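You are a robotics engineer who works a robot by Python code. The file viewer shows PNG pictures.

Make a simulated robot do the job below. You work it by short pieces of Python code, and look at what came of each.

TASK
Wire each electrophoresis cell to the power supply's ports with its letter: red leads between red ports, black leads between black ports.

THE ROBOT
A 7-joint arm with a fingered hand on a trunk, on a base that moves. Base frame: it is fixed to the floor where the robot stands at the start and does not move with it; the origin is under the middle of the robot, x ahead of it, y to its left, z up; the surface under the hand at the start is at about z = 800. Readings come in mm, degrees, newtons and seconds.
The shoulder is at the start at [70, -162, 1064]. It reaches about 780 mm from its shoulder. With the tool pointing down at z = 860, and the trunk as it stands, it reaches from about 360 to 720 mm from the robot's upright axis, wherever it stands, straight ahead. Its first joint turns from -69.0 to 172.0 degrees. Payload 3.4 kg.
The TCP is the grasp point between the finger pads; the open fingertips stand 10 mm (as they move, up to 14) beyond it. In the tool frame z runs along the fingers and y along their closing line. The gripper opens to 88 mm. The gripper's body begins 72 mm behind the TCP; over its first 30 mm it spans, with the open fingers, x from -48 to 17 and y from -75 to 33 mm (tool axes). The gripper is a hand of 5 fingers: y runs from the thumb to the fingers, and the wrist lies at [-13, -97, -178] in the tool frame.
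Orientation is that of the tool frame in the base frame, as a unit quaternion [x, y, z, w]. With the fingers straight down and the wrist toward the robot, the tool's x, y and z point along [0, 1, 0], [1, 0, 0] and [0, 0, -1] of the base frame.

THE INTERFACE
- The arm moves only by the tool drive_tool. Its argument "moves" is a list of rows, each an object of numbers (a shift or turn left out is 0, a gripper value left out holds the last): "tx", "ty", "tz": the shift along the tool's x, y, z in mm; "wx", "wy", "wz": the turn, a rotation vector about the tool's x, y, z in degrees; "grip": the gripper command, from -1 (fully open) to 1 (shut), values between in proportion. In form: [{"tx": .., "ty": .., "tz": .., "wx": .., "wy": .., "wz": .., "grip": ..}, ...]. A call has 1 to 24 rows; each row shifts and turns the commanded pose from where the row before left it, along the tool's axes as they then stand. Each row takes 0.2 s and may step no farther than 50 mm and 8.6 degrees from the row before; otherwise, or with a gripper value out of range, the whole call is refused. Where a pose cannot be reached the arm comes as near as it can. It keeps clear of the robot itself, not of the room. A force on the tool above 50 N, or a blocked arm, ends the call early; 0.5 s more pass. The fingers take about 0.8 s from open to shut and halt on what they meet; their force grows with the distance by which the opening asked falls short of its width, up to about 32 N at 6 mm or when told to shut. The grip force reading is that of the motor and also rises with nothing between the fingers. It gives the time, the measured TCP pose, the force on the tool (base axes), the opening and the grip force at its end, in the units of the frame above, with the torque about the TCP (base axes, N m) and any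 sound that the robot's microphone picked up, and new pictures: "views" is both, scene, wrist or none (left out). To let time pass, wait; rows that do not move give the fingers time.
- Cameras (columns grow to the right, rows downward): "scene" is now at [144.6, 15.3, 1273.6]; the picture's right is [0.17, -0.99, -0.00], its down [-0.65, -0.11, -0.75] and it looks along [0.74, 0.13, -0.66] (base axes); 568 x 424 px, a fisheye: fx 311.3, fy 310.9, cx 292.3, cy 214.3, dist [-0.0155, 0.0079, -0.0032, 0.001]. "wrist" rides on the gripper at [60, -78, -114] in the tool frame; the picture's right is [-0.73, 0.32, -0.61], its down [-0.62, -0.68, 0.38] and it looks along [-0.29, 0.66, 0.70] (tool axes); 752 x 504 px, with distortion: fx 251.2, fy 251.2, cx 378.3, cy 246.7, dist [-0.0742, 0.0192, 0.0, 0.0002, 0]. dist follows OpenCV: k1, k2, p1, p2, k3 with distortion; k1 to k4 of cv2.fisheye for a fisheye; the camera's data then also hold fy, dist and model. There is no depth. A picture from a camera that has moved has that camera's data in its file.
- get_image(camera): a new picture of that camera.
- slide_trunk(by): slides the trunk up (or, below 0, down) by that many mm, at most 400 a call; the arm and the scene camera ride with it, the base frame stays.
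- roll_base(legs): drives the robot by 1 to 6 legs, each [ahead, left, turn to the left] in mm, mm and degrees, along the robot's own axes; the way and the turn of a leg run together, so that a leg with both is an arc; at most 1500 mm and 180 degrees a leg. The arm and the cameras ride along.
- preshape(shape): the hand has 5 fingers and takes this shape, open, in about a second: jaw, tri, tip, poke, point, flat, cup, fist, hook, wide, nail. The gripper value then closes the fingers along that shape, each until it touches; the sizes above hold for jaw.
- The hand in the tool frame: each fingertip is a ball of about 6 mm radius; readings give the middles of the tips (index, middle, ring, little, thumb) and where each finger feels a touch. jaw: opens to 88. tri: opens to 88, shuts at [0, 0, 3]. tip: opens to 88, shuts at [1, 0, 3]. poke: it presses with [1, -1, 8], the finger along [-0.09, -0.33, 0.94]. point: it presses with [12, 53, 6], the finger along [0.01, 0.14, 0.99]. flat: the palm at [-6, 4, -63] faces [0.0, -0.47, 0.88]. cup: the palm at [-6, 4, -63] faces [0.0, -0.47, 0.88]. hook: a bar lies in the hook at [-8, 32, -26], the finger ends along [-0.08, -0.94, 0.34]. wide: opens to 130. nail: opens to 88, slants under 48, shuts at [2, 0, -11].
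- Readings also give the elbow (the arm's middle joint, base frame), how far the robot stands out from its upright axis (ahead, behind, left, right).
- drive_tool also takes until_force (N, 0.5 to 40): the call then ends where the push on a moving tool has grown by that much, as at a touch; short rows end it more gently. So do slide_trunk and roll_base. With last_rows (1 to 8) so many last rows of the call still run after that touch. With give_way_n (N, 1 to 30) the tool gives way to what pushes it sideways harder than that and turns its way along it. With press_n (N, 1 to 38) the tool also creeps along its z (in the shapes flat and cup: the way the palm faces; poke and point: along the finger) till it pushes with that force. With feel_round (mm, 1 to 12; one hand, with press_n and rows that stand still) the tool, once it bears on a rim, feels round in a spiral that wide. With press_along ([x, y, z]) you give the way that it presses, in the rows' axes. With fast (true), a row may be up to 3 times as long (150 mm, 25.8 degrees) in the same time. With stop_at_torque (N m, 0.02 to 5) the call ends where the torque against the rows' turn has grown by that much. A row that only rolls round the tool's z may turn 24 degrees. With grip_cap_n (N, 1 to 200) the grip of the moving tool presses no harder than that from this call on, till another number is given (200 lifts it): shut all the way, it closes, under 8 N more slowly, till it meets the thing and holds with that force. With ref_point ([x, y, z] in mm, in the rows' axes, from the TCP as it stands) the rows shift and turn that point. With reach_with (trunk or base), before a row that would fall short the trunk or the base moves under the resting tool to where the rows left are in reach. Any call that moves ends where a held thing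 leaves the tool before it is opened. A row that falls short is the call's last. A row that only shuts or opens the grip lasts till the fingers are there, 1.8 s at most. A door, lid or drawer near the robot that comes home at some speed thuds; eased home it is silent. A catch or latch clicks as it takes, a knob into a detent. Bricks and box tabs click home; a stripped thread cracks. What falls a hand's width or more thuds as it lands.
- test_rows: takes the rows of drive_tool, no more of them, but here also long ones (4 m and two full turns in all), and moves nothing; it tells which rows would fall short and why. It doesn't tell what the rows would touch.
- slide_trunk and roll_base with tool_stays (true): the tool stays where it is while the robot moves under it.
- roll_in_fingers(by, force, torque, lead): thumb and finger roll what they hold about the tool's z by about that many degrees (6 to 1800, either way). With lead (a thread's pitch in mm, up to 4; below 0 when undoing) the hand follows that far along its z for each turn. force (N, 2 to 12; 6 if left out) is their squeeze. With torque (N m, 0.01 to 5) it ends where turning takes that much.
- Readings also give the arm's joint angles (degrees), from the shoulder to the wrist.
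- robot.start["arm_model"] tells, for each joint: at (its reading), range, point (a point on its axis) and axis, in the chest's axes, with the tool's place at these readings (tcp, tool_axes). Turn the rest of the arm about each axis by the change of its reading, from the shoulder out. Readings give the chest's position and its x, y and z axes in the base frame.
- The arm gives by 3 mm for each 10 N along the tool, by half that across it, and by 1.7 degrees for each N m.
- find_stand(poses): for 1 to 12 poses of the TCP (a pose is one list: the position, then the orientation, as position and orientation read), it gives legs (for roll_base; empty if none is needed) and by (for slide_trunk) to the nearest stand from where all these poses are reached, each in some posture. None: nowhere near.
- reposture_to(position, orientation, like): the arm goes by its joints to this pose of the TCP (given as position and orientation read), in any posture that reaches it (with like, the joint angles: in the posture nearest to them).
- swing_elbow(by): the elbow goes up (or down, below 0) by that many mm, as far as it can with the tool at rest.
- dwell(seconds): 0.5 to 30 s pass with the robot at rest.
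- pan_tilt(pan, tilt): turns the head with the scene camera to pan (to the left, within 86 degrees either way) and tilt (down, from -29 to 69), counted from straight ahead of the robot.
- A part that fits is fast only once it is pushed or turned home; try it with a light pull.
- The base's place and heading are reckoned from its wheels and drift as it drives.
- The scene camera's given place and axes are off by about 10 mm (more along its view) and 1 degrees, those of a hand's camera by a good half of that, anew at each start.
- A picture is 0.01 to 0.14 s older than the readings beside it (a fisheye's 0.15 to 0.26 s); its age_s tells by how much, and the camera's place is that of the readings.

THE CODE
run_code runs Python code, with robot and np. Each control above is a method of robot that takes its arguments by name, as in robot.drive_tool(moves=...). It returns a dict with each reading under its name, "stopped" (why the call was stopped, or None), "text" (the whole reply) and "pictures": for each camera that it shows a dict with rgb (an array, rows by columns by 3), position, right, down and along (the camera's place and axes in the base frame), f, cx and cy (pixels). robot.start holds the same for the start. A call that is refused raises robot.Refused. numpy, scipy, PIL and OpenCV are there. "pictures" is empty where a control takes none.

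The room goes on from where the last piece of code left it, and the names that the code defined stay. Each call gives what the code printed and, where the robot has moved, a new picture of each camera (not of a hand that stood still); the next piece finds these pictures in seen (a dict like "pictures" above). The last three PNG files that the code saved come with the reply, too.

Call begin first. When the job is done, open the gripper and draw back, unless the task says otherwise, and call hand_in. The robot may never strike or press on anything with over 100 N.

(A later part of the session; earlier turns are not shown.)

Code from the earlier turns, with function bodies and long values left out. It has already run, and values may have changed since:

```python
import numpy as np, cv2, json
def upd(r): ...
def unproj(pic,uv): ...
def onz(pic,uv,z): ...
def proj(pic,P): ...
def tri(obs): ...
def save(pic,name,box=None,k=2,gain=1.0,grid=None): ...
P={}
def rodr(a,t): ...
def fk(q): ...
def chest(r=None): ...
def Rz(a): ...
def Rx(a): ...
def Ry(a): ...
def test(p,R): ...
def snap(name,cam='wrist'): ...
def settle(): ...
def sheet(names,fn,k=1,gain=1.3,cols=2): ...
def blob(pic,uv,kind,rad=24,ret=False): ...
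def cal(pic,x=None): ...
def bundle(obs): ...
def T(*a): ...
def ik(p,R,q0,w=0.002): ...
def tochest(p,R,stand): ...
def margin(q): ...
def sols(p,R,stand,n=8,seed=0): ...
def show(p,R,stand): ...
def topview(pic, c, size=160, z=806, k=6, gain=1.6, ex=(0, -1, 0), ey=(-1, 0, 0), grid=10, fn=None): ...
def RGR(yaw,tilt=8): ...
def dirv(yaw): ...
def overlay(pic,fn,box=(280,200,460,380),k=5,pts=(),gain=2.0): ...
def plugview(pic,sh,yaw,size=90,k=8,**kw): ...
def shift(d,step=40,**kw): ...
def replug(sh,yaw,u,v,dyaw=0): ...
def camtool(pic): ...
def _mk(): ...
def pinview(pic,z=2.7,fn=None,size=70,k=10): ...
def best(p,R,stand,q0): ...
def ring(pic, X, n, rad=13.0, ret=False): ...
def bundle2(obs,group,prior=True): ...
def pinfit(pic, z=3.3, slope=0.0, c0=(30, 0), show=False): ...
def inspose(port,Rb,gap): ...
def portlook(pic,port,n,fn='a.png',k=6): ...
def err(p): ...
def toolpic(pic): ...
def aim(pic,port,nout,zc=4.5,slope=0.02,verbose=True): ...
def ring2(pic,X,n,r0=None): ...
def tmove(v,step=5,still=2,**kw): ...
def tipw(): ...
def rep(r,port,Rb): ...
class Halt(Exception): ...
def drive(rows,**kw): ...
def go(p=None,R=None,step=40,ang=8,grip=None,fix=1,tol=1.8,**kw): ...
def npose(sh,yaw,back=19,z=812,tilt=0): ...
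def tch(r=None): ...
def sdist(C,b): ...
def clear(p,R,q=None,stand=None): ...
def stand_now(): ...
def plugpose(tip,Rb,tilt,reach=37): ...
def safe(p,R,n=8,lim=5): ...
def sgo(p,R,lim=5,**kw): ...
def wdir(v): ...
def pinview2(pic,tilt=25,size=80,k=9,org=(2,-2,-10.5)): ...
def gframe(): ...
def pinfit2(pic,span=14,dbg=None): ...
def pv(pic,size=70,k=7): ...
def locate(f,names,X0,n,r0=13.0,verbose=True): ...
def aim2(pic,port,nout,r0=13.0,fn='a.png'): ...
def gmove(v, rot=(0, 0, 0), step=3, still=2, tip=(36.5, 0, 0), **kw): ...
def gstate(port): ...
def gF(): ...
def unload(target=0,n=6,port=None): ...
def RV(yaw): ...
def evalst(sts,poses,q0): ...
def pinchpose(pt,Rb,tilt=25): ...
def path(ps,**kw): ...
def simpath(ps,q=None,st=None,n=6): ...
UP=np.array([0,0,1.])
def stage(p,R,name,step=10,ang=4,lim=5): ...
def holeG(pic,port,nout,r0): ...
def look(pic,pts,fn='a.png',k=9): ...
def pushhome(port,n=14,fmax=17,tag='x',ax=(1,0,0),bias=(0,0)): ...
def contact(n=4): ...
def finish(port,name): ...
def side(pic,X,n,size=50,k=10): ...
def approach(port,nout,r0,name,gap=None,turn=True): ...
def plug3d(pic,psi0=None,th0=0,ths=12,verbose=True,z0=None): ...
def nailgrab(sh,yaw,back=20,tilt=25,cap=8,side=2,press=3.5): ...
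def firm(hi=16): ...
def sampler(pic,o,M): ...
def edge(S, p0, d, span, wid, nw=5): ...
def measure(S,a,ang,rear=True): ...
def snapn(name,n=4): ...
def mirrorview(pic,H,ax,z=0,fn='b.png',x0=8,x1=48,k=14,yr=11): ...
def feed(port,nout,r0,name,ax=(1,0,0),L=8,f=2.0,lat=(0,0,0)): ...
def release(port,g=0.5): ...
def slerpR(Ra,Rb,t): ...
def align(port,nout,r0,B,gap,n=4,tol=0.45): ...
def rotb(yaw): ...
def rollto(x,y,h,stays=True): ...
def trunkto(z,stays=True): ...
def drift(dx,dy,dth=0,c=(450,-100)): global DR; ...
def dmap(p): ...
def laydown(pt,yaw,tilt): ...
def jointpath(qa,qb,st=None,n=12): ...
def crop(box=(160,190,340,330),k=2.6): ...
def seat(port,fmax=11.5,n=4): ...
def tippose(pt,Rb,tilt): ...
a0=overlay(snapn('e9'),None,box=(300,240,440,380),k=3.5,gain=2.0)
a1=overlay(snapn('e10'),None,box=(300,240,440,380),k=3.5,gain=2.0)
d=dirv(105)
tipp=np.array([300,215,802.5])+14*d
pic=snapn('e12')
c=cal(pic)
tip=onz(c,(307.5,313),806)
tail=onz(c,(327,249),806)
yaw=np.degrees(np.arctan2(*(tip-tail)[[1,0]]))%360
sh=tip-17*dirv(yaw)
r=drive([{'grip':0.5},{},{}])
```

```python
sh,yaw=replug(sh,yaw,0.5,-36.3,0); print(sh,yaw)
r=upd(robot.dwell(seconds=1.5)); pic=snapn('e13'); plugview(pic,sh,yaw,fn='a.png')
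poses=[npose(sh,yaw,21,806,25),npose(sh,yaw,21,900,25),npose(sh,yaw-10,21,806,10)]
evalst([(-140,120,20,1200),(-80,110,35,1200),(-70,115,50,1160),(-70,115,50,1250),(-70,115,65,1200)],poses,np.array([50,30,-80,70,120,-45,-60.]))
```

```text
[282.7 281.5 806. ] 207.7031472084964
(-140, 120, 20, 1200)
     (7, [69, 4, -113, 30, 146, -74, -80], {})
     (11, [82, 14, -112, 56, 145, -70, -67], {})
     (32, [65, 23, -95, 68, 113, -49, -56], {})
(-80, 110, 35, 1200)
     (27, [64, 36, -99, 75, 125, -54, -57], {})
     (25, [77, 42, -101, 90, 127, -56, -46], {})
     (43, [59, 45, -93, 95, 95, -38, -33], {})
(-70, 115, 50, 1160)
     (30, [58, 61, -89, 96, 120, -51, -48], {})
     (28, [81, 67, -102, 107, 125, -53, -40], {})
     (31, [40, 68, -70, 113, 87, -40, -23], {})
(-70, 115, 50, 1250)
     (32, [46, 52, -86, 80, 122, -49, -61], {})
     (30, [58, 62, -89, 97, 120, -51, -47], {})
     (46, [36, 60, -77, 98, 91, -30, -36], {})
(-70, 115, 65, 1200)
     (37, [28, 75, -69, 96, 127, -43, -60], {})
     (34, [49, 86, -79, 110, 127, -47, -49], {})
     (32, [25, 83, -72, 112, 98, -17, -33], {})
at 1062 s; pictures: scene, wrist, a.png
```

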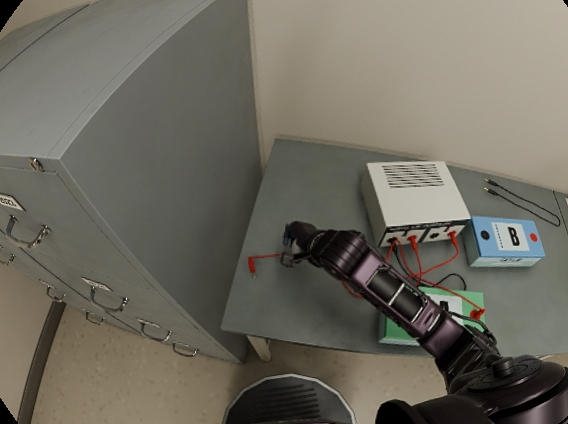

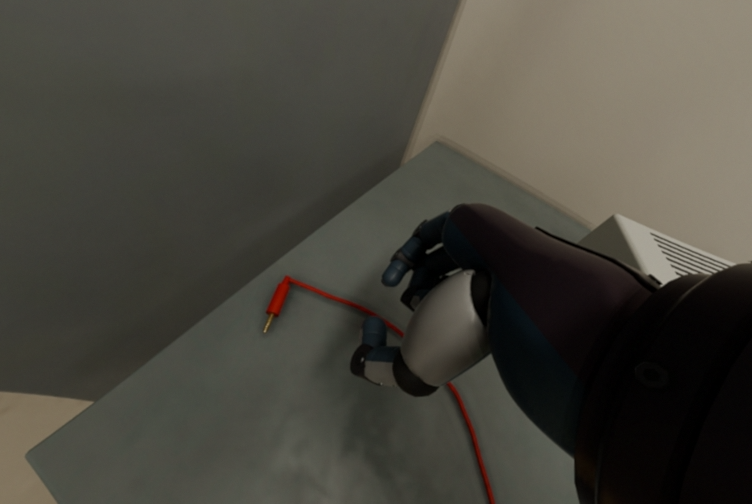

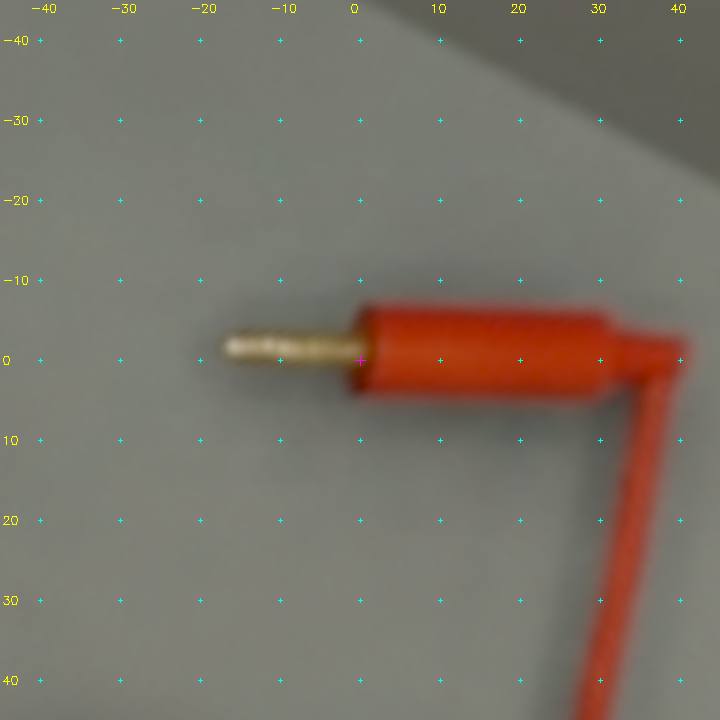

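```python
sh,yaw=replug(sh,yaw,0,-1.3,-1.3)
sgo(*npose(sh+[0,-30,0],160,21,930,25)); rollto(-85,110,36); trunkto(1230)
pp=[npose(sh,yaw-20,21,910,25),npose(sh,yaw,21,880,25),npose(sh,yaw,20,806,25)]; simpath(pp)
path(pp[:2]); pic=snap('e14'); a1=plugview(pic,sh,yaw)
sgo(*npose(sh,yaw,20,835,25),step=10,until_force=4); pic=snap('e15'); save(np.hstack([a1,plugview(pic,sh,yaw)]),'a.png',k=1)
```

```text
at [299.4, 246.4, 919.3] q [37.0, 34.0, -52.0, 90.0, 78.0, -59.0, -9.0] clear {}
base [-88.6, 109.8, 35.3] tcp [299.6, 245.6, 918.8] q [20.0, 54.0, -46.0, 112.0, 70.0, -46.0, 9.0] elbow [276.9, -124.5, 1110.5]
chest [-82.9, 107.9, 1233.9] tcp [299.3, 245.5, 921.4] q [25.0, 58.0, -43.0, 120.0, 72.0, -52.0, 16.0] elbow [289.4, -131.1, 1077.4]
   [300.1 284.7 899.2] [37, 43, -49, 98, 89, -67, -18] margin 14 {}
   [298.4 290.7 869.2] [42, 34, -53, 82, 94, -79, -41] margin 2 {}
   [297.5 290.3 795.2] [38, 28, -55, 68, 93, -75, -53] margin 3 {'table': (1, 13)}
at [299.8, 285.4, 898.9] q [37.0, 43.0, -49.0, 99.0, 90.0, -67.0, -18.0] clear {}
at [299.1, 290.7, 869.2] q [48.0, 37.0, -63.0, 83.0, 101.0, -73.0, -42.0] clear {}
at [296.0, 291.0, 823.9] q [46.0, 35.0, -67.0, 76.0, 102.0, -69.0, -49.0] clear {}
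at 1076 s; pictures: scene, wrist, a.png
```

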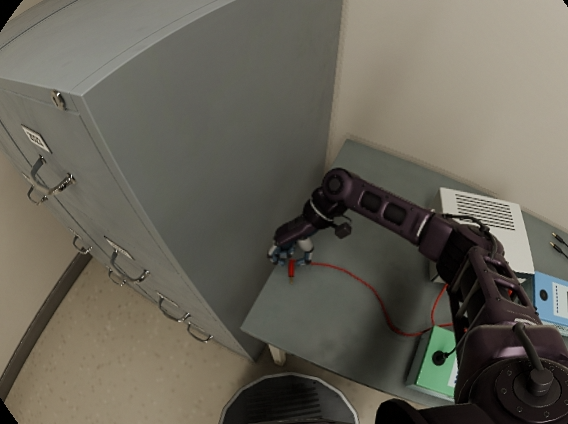

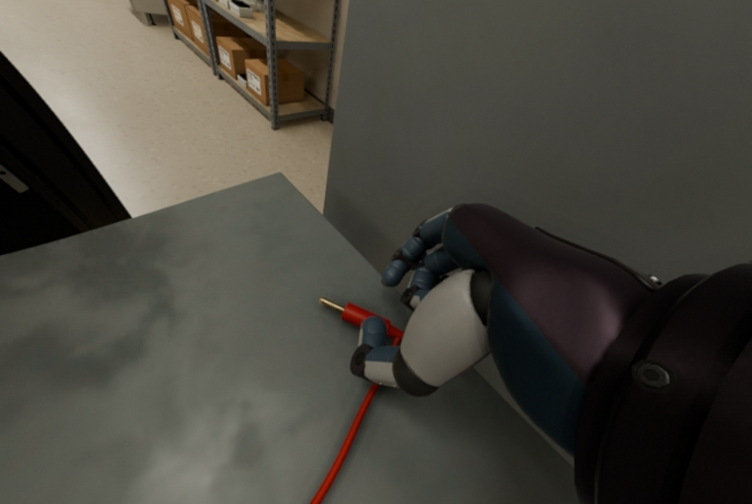

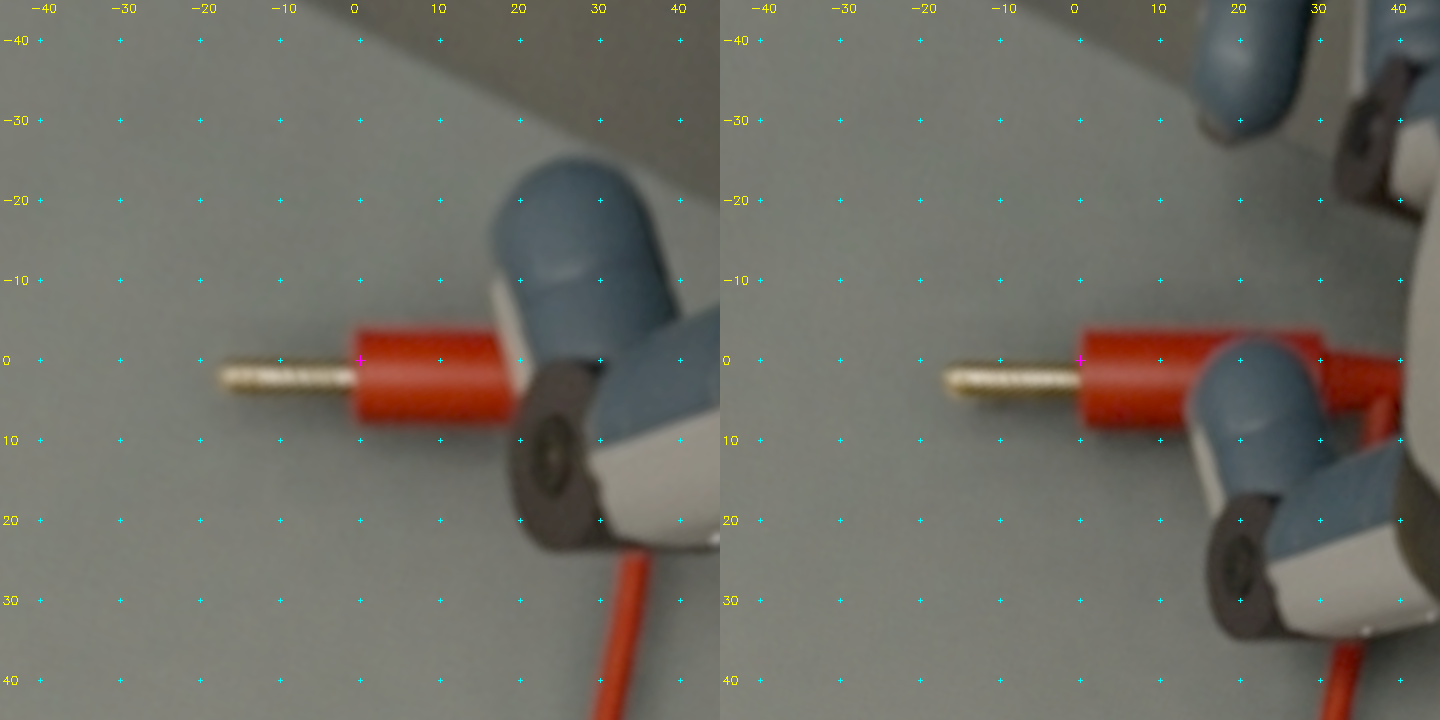

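```python
sh,yaw=replug(sh,yaw,0.2,2.3,0)
r=upd(robot.swing_elbow(by=35)); print(r['joint angles'])
sgo(*npose(sh,yaw,20,828,25),step=10)
nailgrab(sh,yaw,back=20); firm(); contact()
pic=snapn('g2'); B,d,q=plug3d(pic); save(np.hstack([pv(P['g0']),pv(pic)]),'a.png',k=1)
pp=[pinchpose((305,260,860),rotb(190)),pinchpose((320,200,920),slerpR(rotb(180),RV(0),.45))]; simpath(pp)
```

```text
[56.1, 36.6, -85.1, 75.5, 114.5, -59.5, -52.3]
at [300.1, 288.6, 816.4] q [55.0, 36.0, -85.0, 74.0, 115.0, -60.0, -54.0] clear {}
  z 803.6 w 21.3 gf 0.1 F [0.16, -0.44, 0.29] idx [1.7, 16.6, -9.5] None th [0.3, -18.0, -11.4] None others 
  [stop] stopped in row 7: the force on the tool changed by as much as was asked; the commanded pose now lies on the row's line, as far along as the tool got
  z 797.3 w 21.3 gf 0.0 F [0.4, 0.8, 1.0] idx [1.7, 16.6, -9.5] None th [1.8, -16.7, -10.9] [-2.4, -17.5, -4.8] others 
  z 796.9 w 22.4 gf 0.0 F [0.2, -0.17, 1.73] idx [1.6, 17.1, -10.7] [-1.7, 12.6, -4.6] th [2.1, -17.8, -12.1] [-2.3, -19.8, -6.1] others 
  z 794.7 w 7.5 gf 5.0 F [0.44, -0.11, 2.64] idx [2.8, 7.2, -9.8] [1.4, 5.4, -9.4] th [3.3, -13.0, -12.3] [1.8, -9.4, -10.2] others 
  z 804.4 w 6.7 gf 3.4 F [-0.07, 0.13, 0.1] idx [2.4, 7.7, -10.4] [3.0, 4.0, -9.4] th [2.7, -12.5, -12.2] [1.6, -7.8, -10.7] others 
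  z 805.0 w 6.6 gf 3.6 F [0.12, -0.03, -0.25] idx [2.4, 7.7, -10.4] [3.0, 3.5, -10.3] th [2.7, -12.5, -12.2] [1.5, -8.1, -10.4] others 
  z 805.0 w 5.9 gf 7.3 F [0.09, -0.13, -0.26] idx [2.7, 6.8, -9.9] [4.0, 3.9, -9.7] th [2.3, -11.7, -11.7] [2.6, -7.7, -11.1] others 
  contacts G [1.2 6.  0.2] [-0.3 -6.2 -0.1] tips [0.9 8.8 0.2] [-0.2 -9.7 -1.2] F [-0.1 -0.4  0. ] gf 7.1 mid None
  pin base [17.9 -2. ] tip [34.6 -3.1] ang -3.8 wid 4.6
  plug pitch -3.6 yaw -2.2 (fingers 0.2) shoulder 18.2 tip [34.8 -1.7  2.4] pinch [ 0.  -0.4  0.2]
   [302.1 261.5 849.6] [55, 49, -84, 92, 110, -47, -35] margin 24 {'table': (18, 13)}
   [324.7 202.  910.4] [49, 69, -79, 133, 34, -47, 18] margin 11 {}
at 1090 s; pictures: scene, wrist, a.png
```

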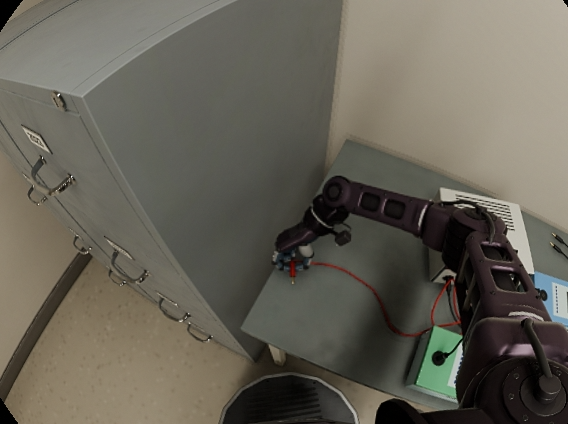

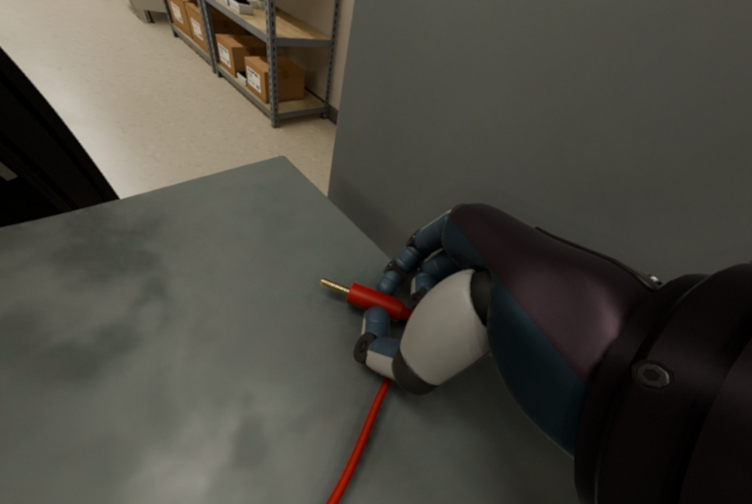

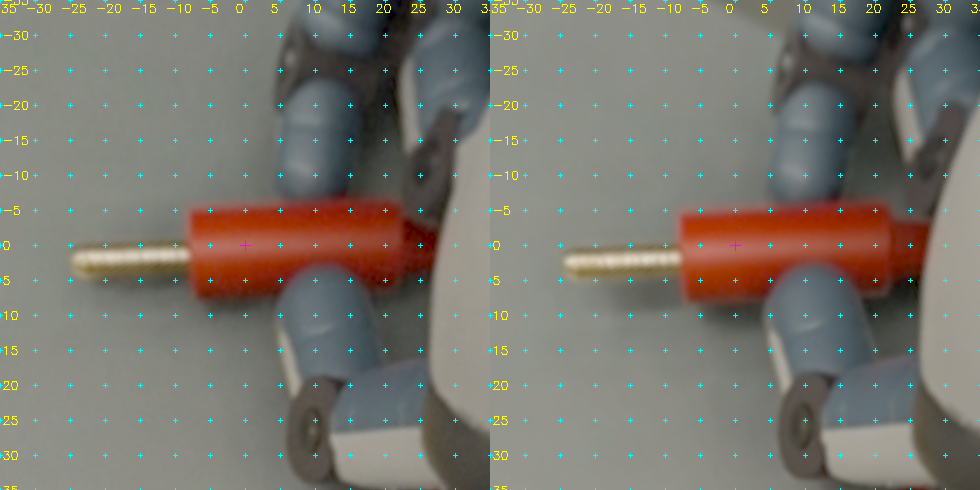

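```python
ims=[]
stage(*pp[0],'m0')
rollto(-170,95,18); trunkto(1300)
pp=[pinchpose((320,200,920),slerpR(rotb(180),RV(0),.5)),pinchpose((325,130,990),RV(0))]; simpath(pp)
stage(*pp[0],'m1'); rollto(-220,20,0); stage(*pp[1],'m2')
r=upd(robot.pan_tilt(pan=-15,tilt=48)); r=settle()
save(np.hstack(ims),'a.png',k=1); save(snap('s','scene'),'s.png',k=2,gain=1.4)
```

```text
at [300.1, 262.6, 849.6] q [54.0, 50.0, -83.0, 93.0, 109.0, -47.0, -34.0] clear {}
  z 849.6 w 5.9 gf 7.2 F [-0.07, -0.16, -0.46] idx [2.7, 6.8, -9.9] [3.1, 4.2, -9.7] th [2.3, -11.7, -11.7] [1.7, -8.1, -10.2] others 
  pin base [17.8 -2.2] tip [34.6 -3.3] ang -3.7 wid 4.6
base [-166.8, 91.8, 18.1] tcp [300.3, 260.4, 849.5] q [62.0, 13.0, -80.0, 45.0, 114.0, -70.0, -56.0] elbow [221.9, 6.3, 1092.5]
chest [-165.5, 93.8, 1280.3] tcp [300.2, 260.8, 849.4] q [59.0, 3.0, -79.0, 22.0, 116.0, -72.0, -70.0] elbow [199.9, 57.3, 1125.1]
   [325.5 202.  910.8] [55, 40, -82, 101, 47, -41, -10] margin 21 {}
   [335.4 132.  987.4] [33, 53, -70, 125, -19, -47, 3] margin 19 {}
at [324.0, 202.4, 912.6] q [61.0, 40.0, -90.0, 101.0, 46.0, -38.0, -4.0] clear {}
  z 912.6 w 5.0 gf 7.5 F [0.31, -0.5, 0.53] idx [2.7, 6.8, -9.9] [3.2, 3.0, -10.8] th [1.1, -12.5, -10.5] [1.7, -8.1, -10.7] others 
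  pin base [17.7 -2.7] tip [34.1 -3.1] ang -1.6 wid 4.0
base [-224.4, 22.5, 0.3] tcp [322.3, 206.3, 911.2] q [67.0, -2.0, -93.0, 57.0, 76.0, -35.0, -38.0] elbow [128.8, -96.5, 1155.5]
at [333.7, 131.0, 988.5] q [54.0, 19.0, -84.0, 97.0, -7.0, -40.0, -5.0] clear {}
  z 988.5 w 4.9 gf 7.6 F [0.11, -0.43, 0.08] idx [2.7, 6.8, -9.9] [1.6, 3.2, -8.9] th [2.2, -12.7, -11.2] [1.6, -7.8, -9.8] others 
  pin base [18.1 -2.6] tip [34.7 -3.5] ang -3.0 wid 4.9
at 1109 s; pictures: scene, wrist, a.png, s.png
```

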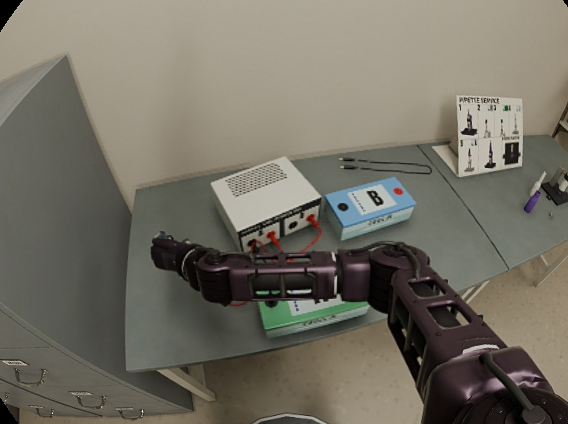

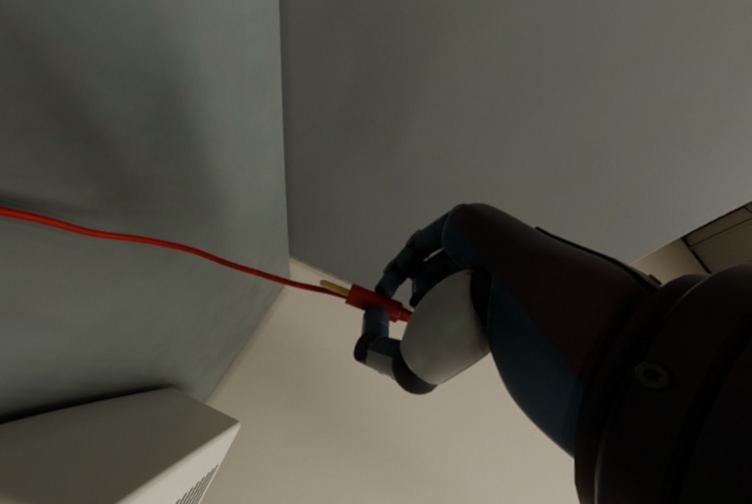

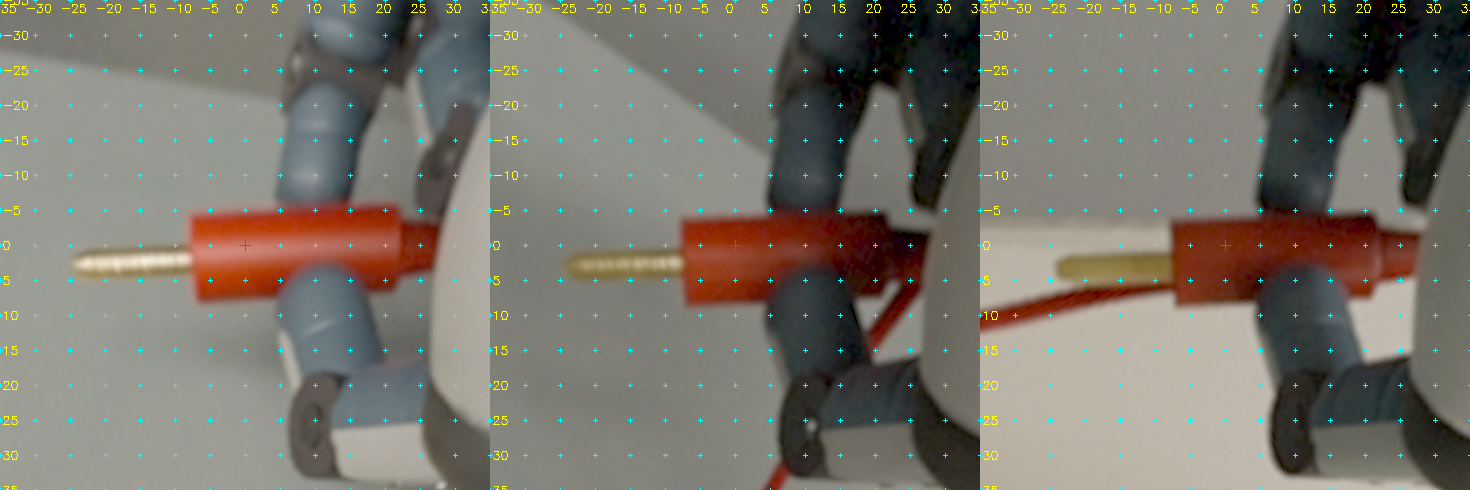

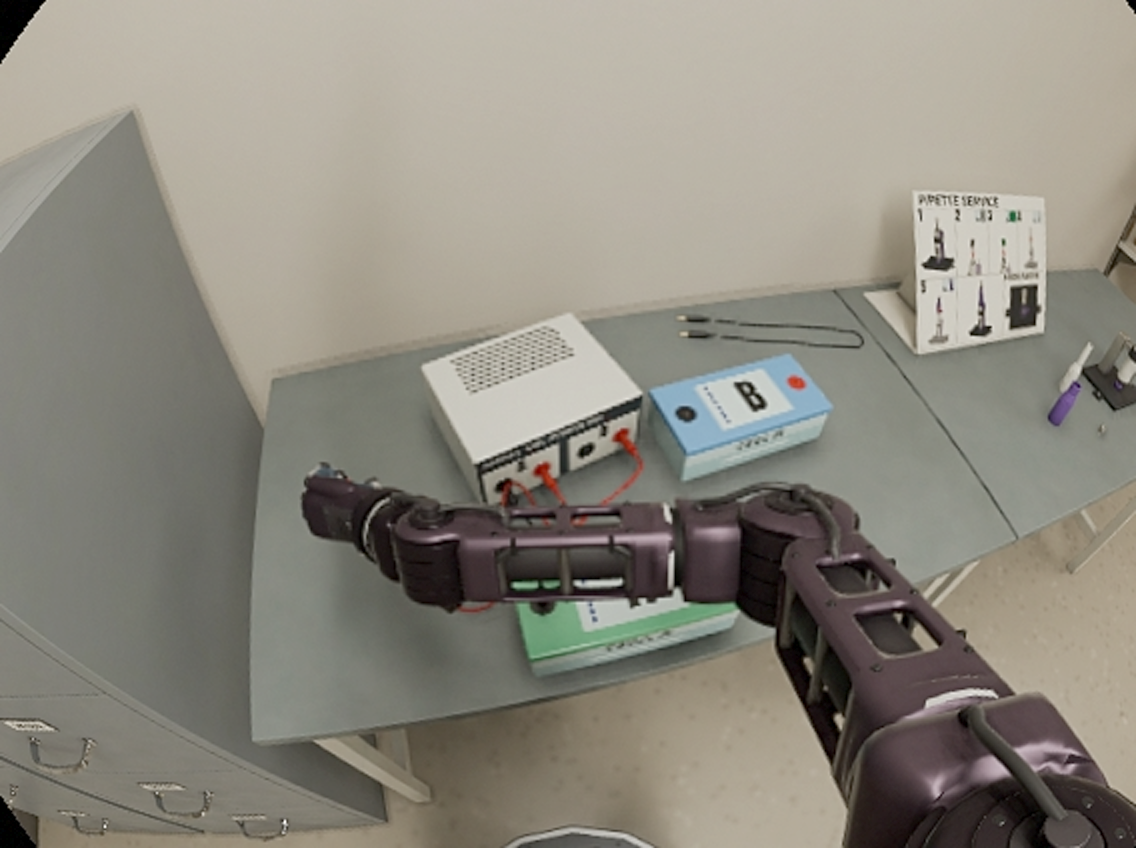

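```python
ims=[]
pp=[pinchpose((340,30,1090),RV(0)),pinchpose((350,-100,1170),RV(0))]; simpath(pp)
stage(*pp[0],'m0',step=14); trunkto(1380); rollto(-200,-100,0); stage(*pp[1],'m1',step=14)
save(np.hstack(ims),'a.png',k=1); save(snap('s','scene'),'s.png',k=2,gain=1.4)
```

```text
[ 350.4   32.  1087.4] [69, 38, -85, 112, 13, -38, -9] margin 32 {}
   [ 360.4  -98.  1167.4] [92, 59, -98, 114, 43, -20, -25] margin 29 {}
at [350.4, 33.1, 1088.3] q [69.0, 38.0, -85.0, 112.0, 13.0, -38.0, -9.0] clear {}
  z 1088.3 w 4.9 gf 6.5 F [-0.07, 0.08, -0.13] idx [2.7, 6.8, -9.9] [2.1, 5.1, -8.7] th [2.2, -12.7, -11.2] [1.7, -7.7, -10.1] others 
  pin base [18.1 -3.2] tip [34.5 -3.4] ang -0.8 wid 3.8
chest [-221.1, 21.1, 1380.2] tcp [351.6, 34.2, 1086.9] q [54.0, 34.0, -83.0, 100.0, -4.0, -29.0, -5.0] elbow [69.4, -289.4, 1224.8]
base [-197.9, -102.2, 0.5] tcp [350.4, 33.8, 1088.0] q [53.0, 15.0, -84.0, 94.0, -7.0, -42.0, -6.0] elbow [119.1, -311.5, 1199.1]
at [358.9, -98.0, 1166.7] q [63.0, 39.0, -83.0, 114.0, 9.0, -38.0, -10.0] clear {}
  z 1166.7 w 4.9 gf 6.9 F [-0.6, 0.37, 0.0] idx [2.7, 6.8, -9.9] [2.3, 3.0, -8.8] th [2.2, -12.7, -11.2] [2.1, -8.4, -10.1] others 
  pin base [18. -3.] tip [34.5 -3.1] ang -0.2 wid 4.1
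at 1121 s; pictures: scene, wrist, a.png, s.png
```

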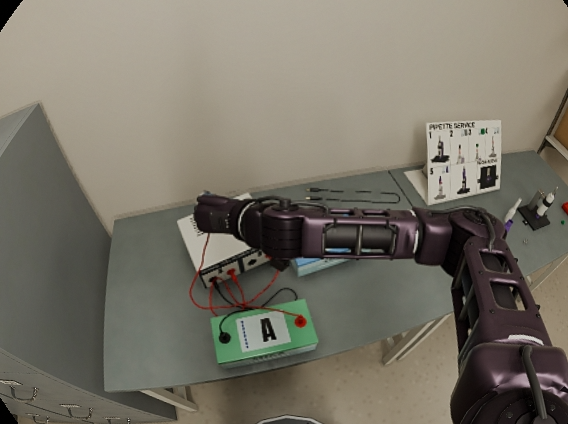

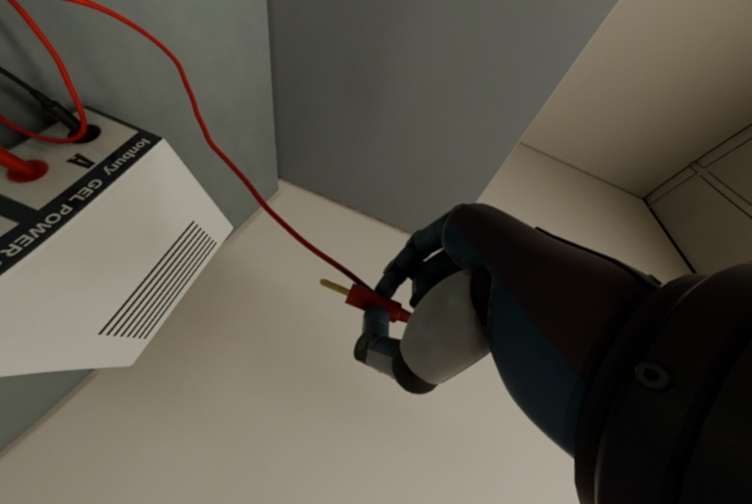

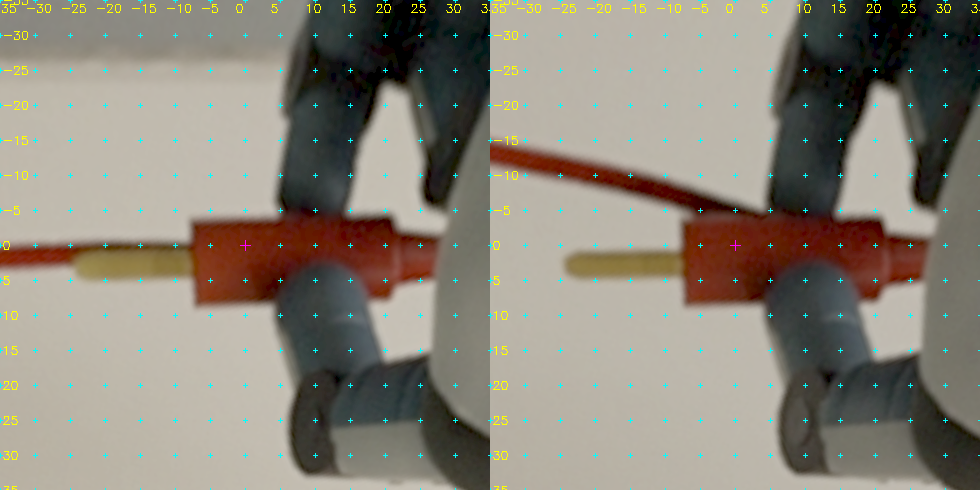

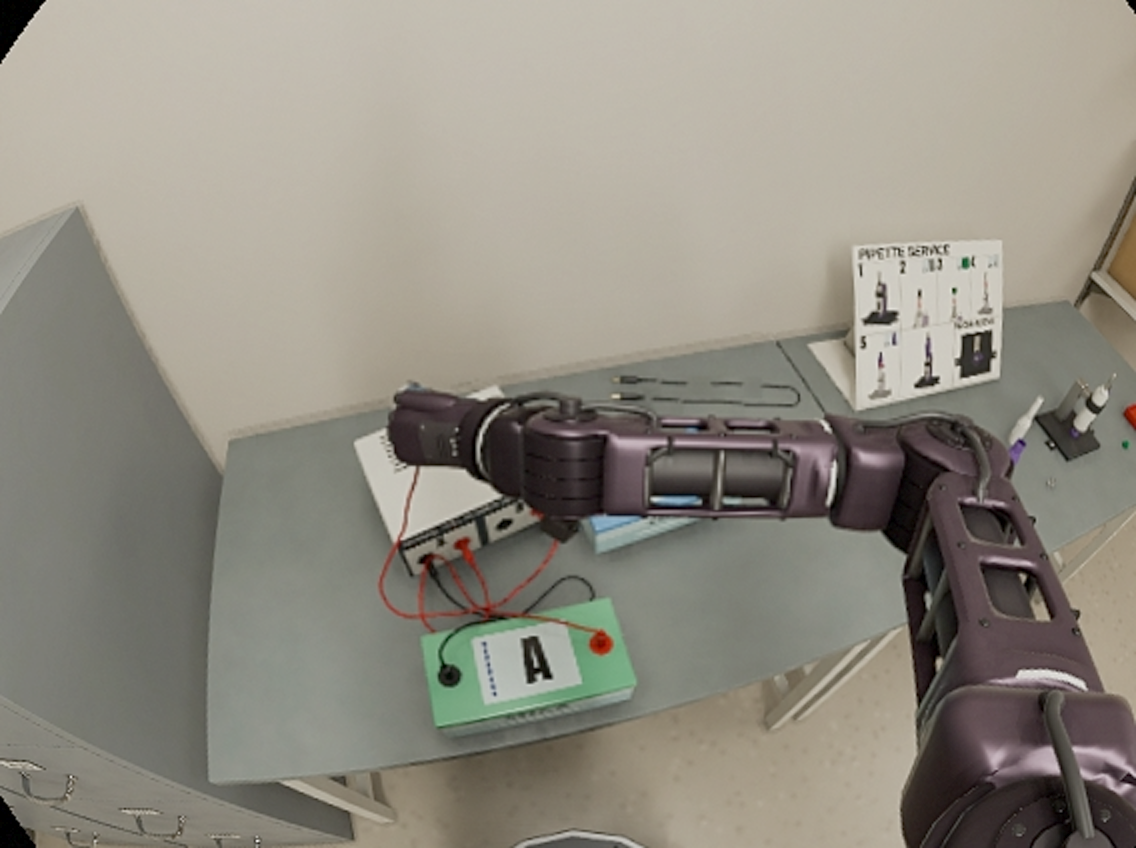

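```python
ims=[];crops=[]
pp=[pinchpose((360,-220,1240),RV(0)),pinchpose((350,-380,1250),RV(0))]; simpath(pp)
rollto(-170,-220,0)
for i,q in enumerate(pp): stage(*q,'m%d'%i,step=12); crops.append(crop((120,190,340,380),3))
save(np.hstack(ims),'a.png',k=1); save(np.hstack(crops),'s.png',k=1)
```

```text
[ 370.4 -218.  1237.4] [82, 61, -92, 117, 34, -22, -22] margin 26 {}
   [ 360.4 -378.  1247.4] [78, 80, -86, 105, 131, -19, -122] margin 25 {}
base [-173.9, -219.7, -0.1] tcp [360.2, -97.9, 1167.1] q [62.0, 18.0, -83.0, 109.0, 4.0, -54.0, -8.0] elbow [165.2, -451.6, 1239.9]
at [369.7, -218.7, 1239.4] q [71.0, 41.0, -79.0, 123.0, 22.0, -47.0, -14.0] clear {}
  z 1239.4 w 4.9 gf 7.4 F [-0.39, 0.23, -0.19] idx [2.7, 6.8, -9.9] [1.7, 3.0, -9.0] th [2.5, -12.0, -11.7] [2.3, -8.3, -9.6] others 
  pin base [18.1 -2.8] tip [34.4 -2.6] ang 0.8 wid 4.1
at [360.2, -378.1, 1245.1] q [81.0, 70.0, -90.0, 123.0, 43.0, -19.0, -32.0] clear {}
  z 1245.1 w 4.8 gf 7.2 F [0.24, -0.07, -0.36] idx [2.7, 6.8, -9.9] [2.4, 2.9, -7.7] th [2.5, -12.0, -11.7] [2.5, -7.8, -8.6] others 
  pin base [18.1 -2.7] tip [35.  -2.6] ang 0.3 wid 3.8
at 1133 s; pictures: scene, wrist, a.png, s.png
```

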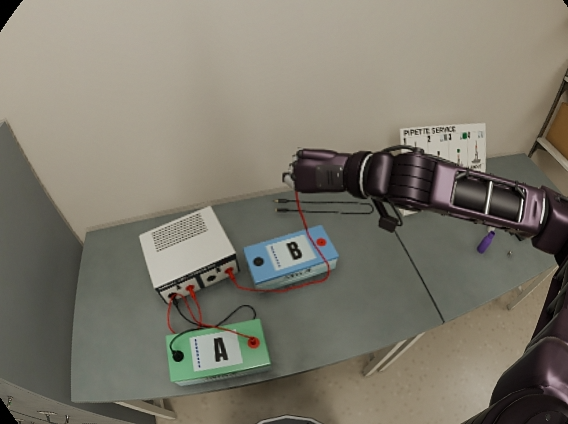

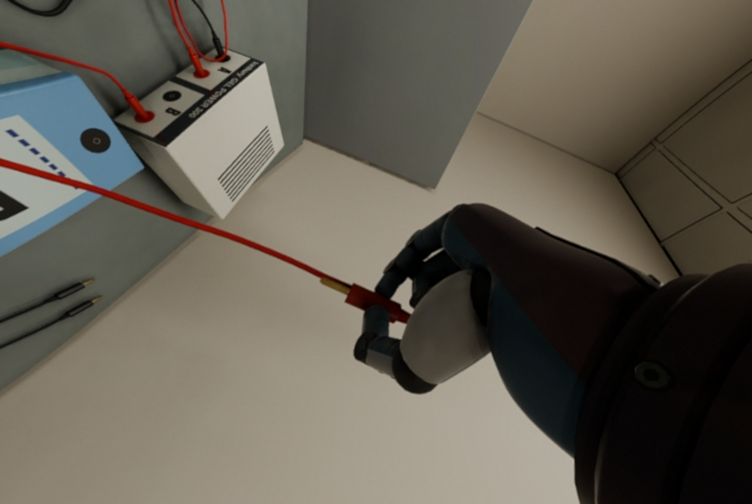

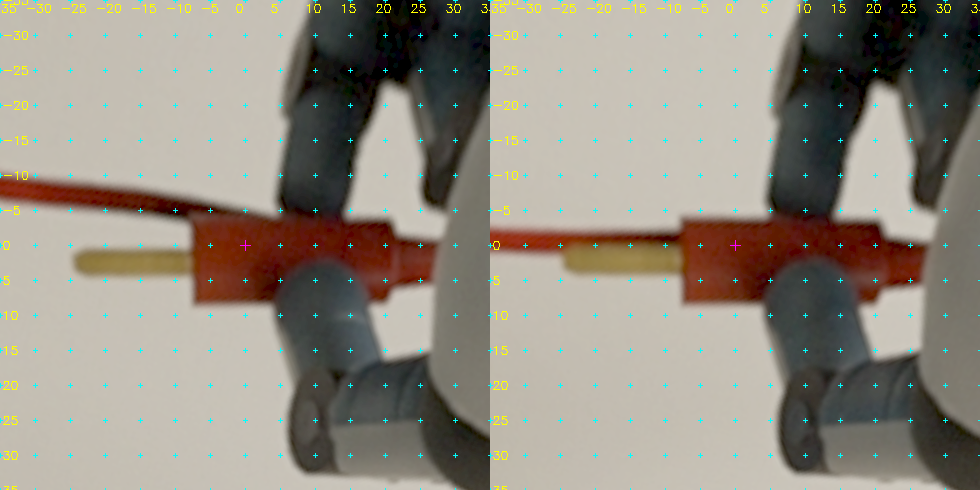

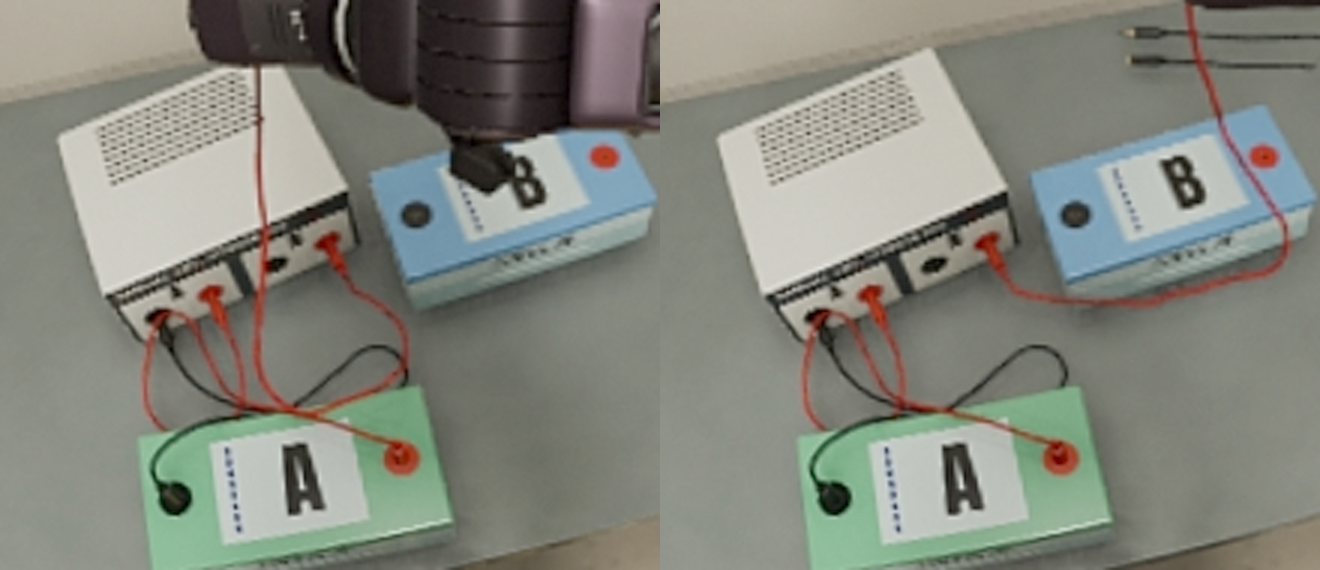

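```python
r=upd(robot.dwell(seconds=1.5))
ims=[];crops=[]
stage(*pinchpose((320,-380,1100),RV(0)),'m0',step=9); trunkto(1310)
stage(*pinchpose((320,-440,1010),RV(0)),'m1',step=9); crops.append(crop((120,170,400,380),2.6))
stage(*pinchpose((430,-500,1000),RV(0)),'br0',step=9)
rollto(-85,-275,0)
Br=dmap((463.8,-462.3,876.5)); c=cal(snap('br1')); uv,rad,e=ring2(P['br1'],Br,UP,14.2); print(uv,rad,e,onz(c,uv,876.5))
crops.append(crop((120,170,400,380),2.6)); save(np.hstack(crops),'s.png',k=1); save(topview(P['br1'],Br,100,k=6),'a.png',k=1)
```

```text
at [330.9, -377.1, 1096.2] q [36.0, 65.0, -66.0, 116.0, 3.0, -12.0, -15.0] clear {}
  z 1096.2 w 4.8 gf 7.0 F [0.26, -0.06, -0.33] idx [2.7, 6.8, -9.9] [1.4, 3.4, -8.8] th [2.6, -11.9, -11.8] [1.8, -8.3, -9.3] others 
  pin base [17.9 -3.2] tip [34.7 -2.8] ang 1.5 wid 3.9
chest [-170.1, -220.1, 1313.1] tcp [333.4, -378.6, 1096.6] q [53.0, 70.0, -76.0, 124.0, 16.0, -17.0, -18.0] elbow [6.0, -663.6, 1241.0]
at [327.4, -438.9, 1008.1] q [25.0, 69.0, -57.0, 108.0, 1.0, 2.0, -16.0] clear {}
  z 1008.1 w 3.4 gf 7.3 F [0.34, -0.03, -0.53] idx [2.7, 6.8, -9.9] [1.7, 3.2, -7.8] th [1.3, -11.7, -10.5] [2.1, -8.2, -7.4] others 
  pin base [18.1 -2.8] tip [34.6 -2.5] ang 1.0 wid 3.7
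at [441.7, -496.1, 996.3] q [53.0, 57.0, -79.0, 72.0, -4.0, 23.0, -3.0] clear {}
  z 996.3 w 3.4 gf 7.3 F [0.33, 0.16, -0.43] idx [2.6, 6.5, -8.8] [2.4, 3.2, -8.2] th [1.3, -11.7, -10.5] [2.2, -7.7, -8.0] others 
  pin base [18.1 -2.7] tip [34.6 -2.1] ang 2.3 wid 4.1
base [-82.4, -275.0, -0.3] tcp [441.4, -496.3, 996.4] q [33.0, 66.0, -64.0, 102.0, -0.0, 4.0, -13.0] elbow [76.3, -707.0, 1195.5]
[228.9 221.9] 14.233302236532873 0.00478610522066329 [ 462.9 -472.8  876.5]
at 1151 s; pictures: scene, wrist, s.png, a.png
```

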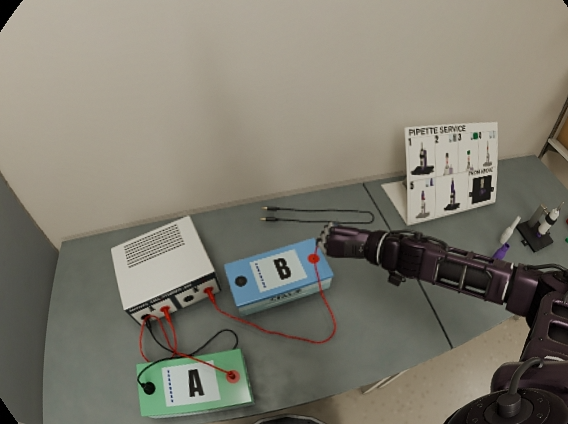

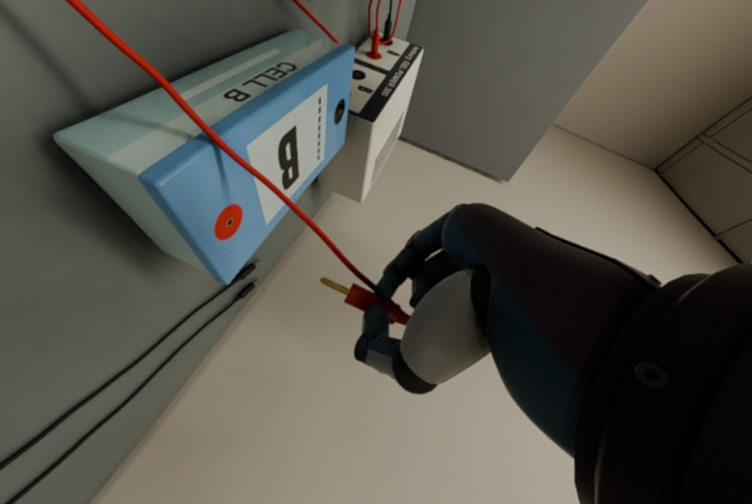

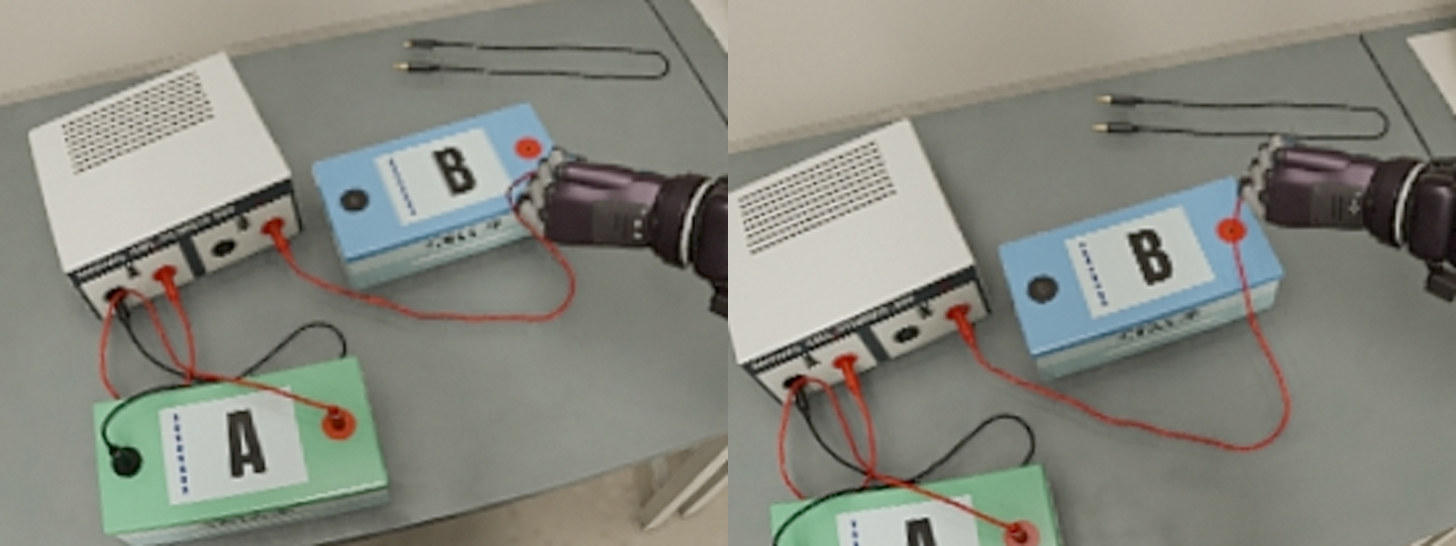

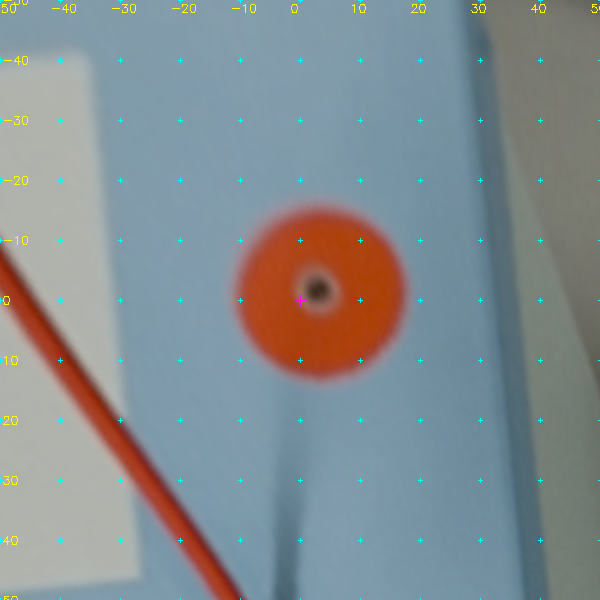

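```python
Br=np.array([462.9,-472.8,876.5]); drift(-1,-10); ims=[]
stage(*pinchpose((470,-455,965),RV(0)),'br2',step=8); stage(*pinchpose((461,-473,938),RV(0)),'br3',step=8)
Br=locate('Br',['br1','br2','br3'],Br,UP,14.2)
pic=snapn('br4'); B,d,q=plug3d(pic); H,ax=holeG(pic,Br,UP,14.2); contact(2)
save(np.hstack([look(pic,[H,B,B+ax*((H-B)@ax)],None,k=8),pv(pic,80,8)]),'a.png',k=1)
```

```text
at [481.6, -451.9, 963.0] q [38.0, 54.0, -69.0, 91.0, -2.0, 3.0, -14.0] clear {}
  z 963.0 w 3.5 gf 6.9 F [0.09, -0.49, -0.62] idx [2.6, 6.5, -8.8] [1.7, 3.3, -8.2] th [1.3, -11.7, -10.5] [2.9, -8.0, -8.1] others 
  pin base [18.2 -2.6] tip [34.1 -1.9] ang 2.3 wid 4.0
at [471.6, -471.2, 934.6] q [31.0, 53.0, -63.0, 86.0, -4.0, 9.0, -17.0] clear {}
  z 934.6 w 3.5 gf 7.7 F [-0.28, 0.06, 0.17] idx [2.6, 6.5, -8.8] [1.4, 2.7, -7.1] th [1.3, -11.7, -10.5] [2.3, -8.4, -8.7] others 
  pin base [18.1 -2.5] tip [33.9 -1.8] ang 2.8 wid 3.9
Br [ 463.  -472.5  875.3] d [ 0.1  0.3 -1.2] [0.9, 0.9, 1.0]
  pin base [18.1 -2.5] tip [33.9 -1.8] ang 2.7 wid 3.9
  plug pitch 1.7 yaw 0.5 (fingers -2.2) shoulder 18.1 tip [34.8 -0.8  2. ] pinch [ 0.  -1.1  3. ]
  hole [59.6  2.4  1.5] by pose [61.9  0.9  1.4] rad 14.25 e 0.08 axis [1.0, 0.004, -0.006]
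  contacts G [1.  5.2 3.1] [ 1.4 -5.8  2.8] tips [1.3 8.5 1.3] [-0.6 -9.7  0.3] F [-0.   0.  -0.1] gf 7.2 mid None
at 1156 s; pictures: scene, wrist, a.png
```

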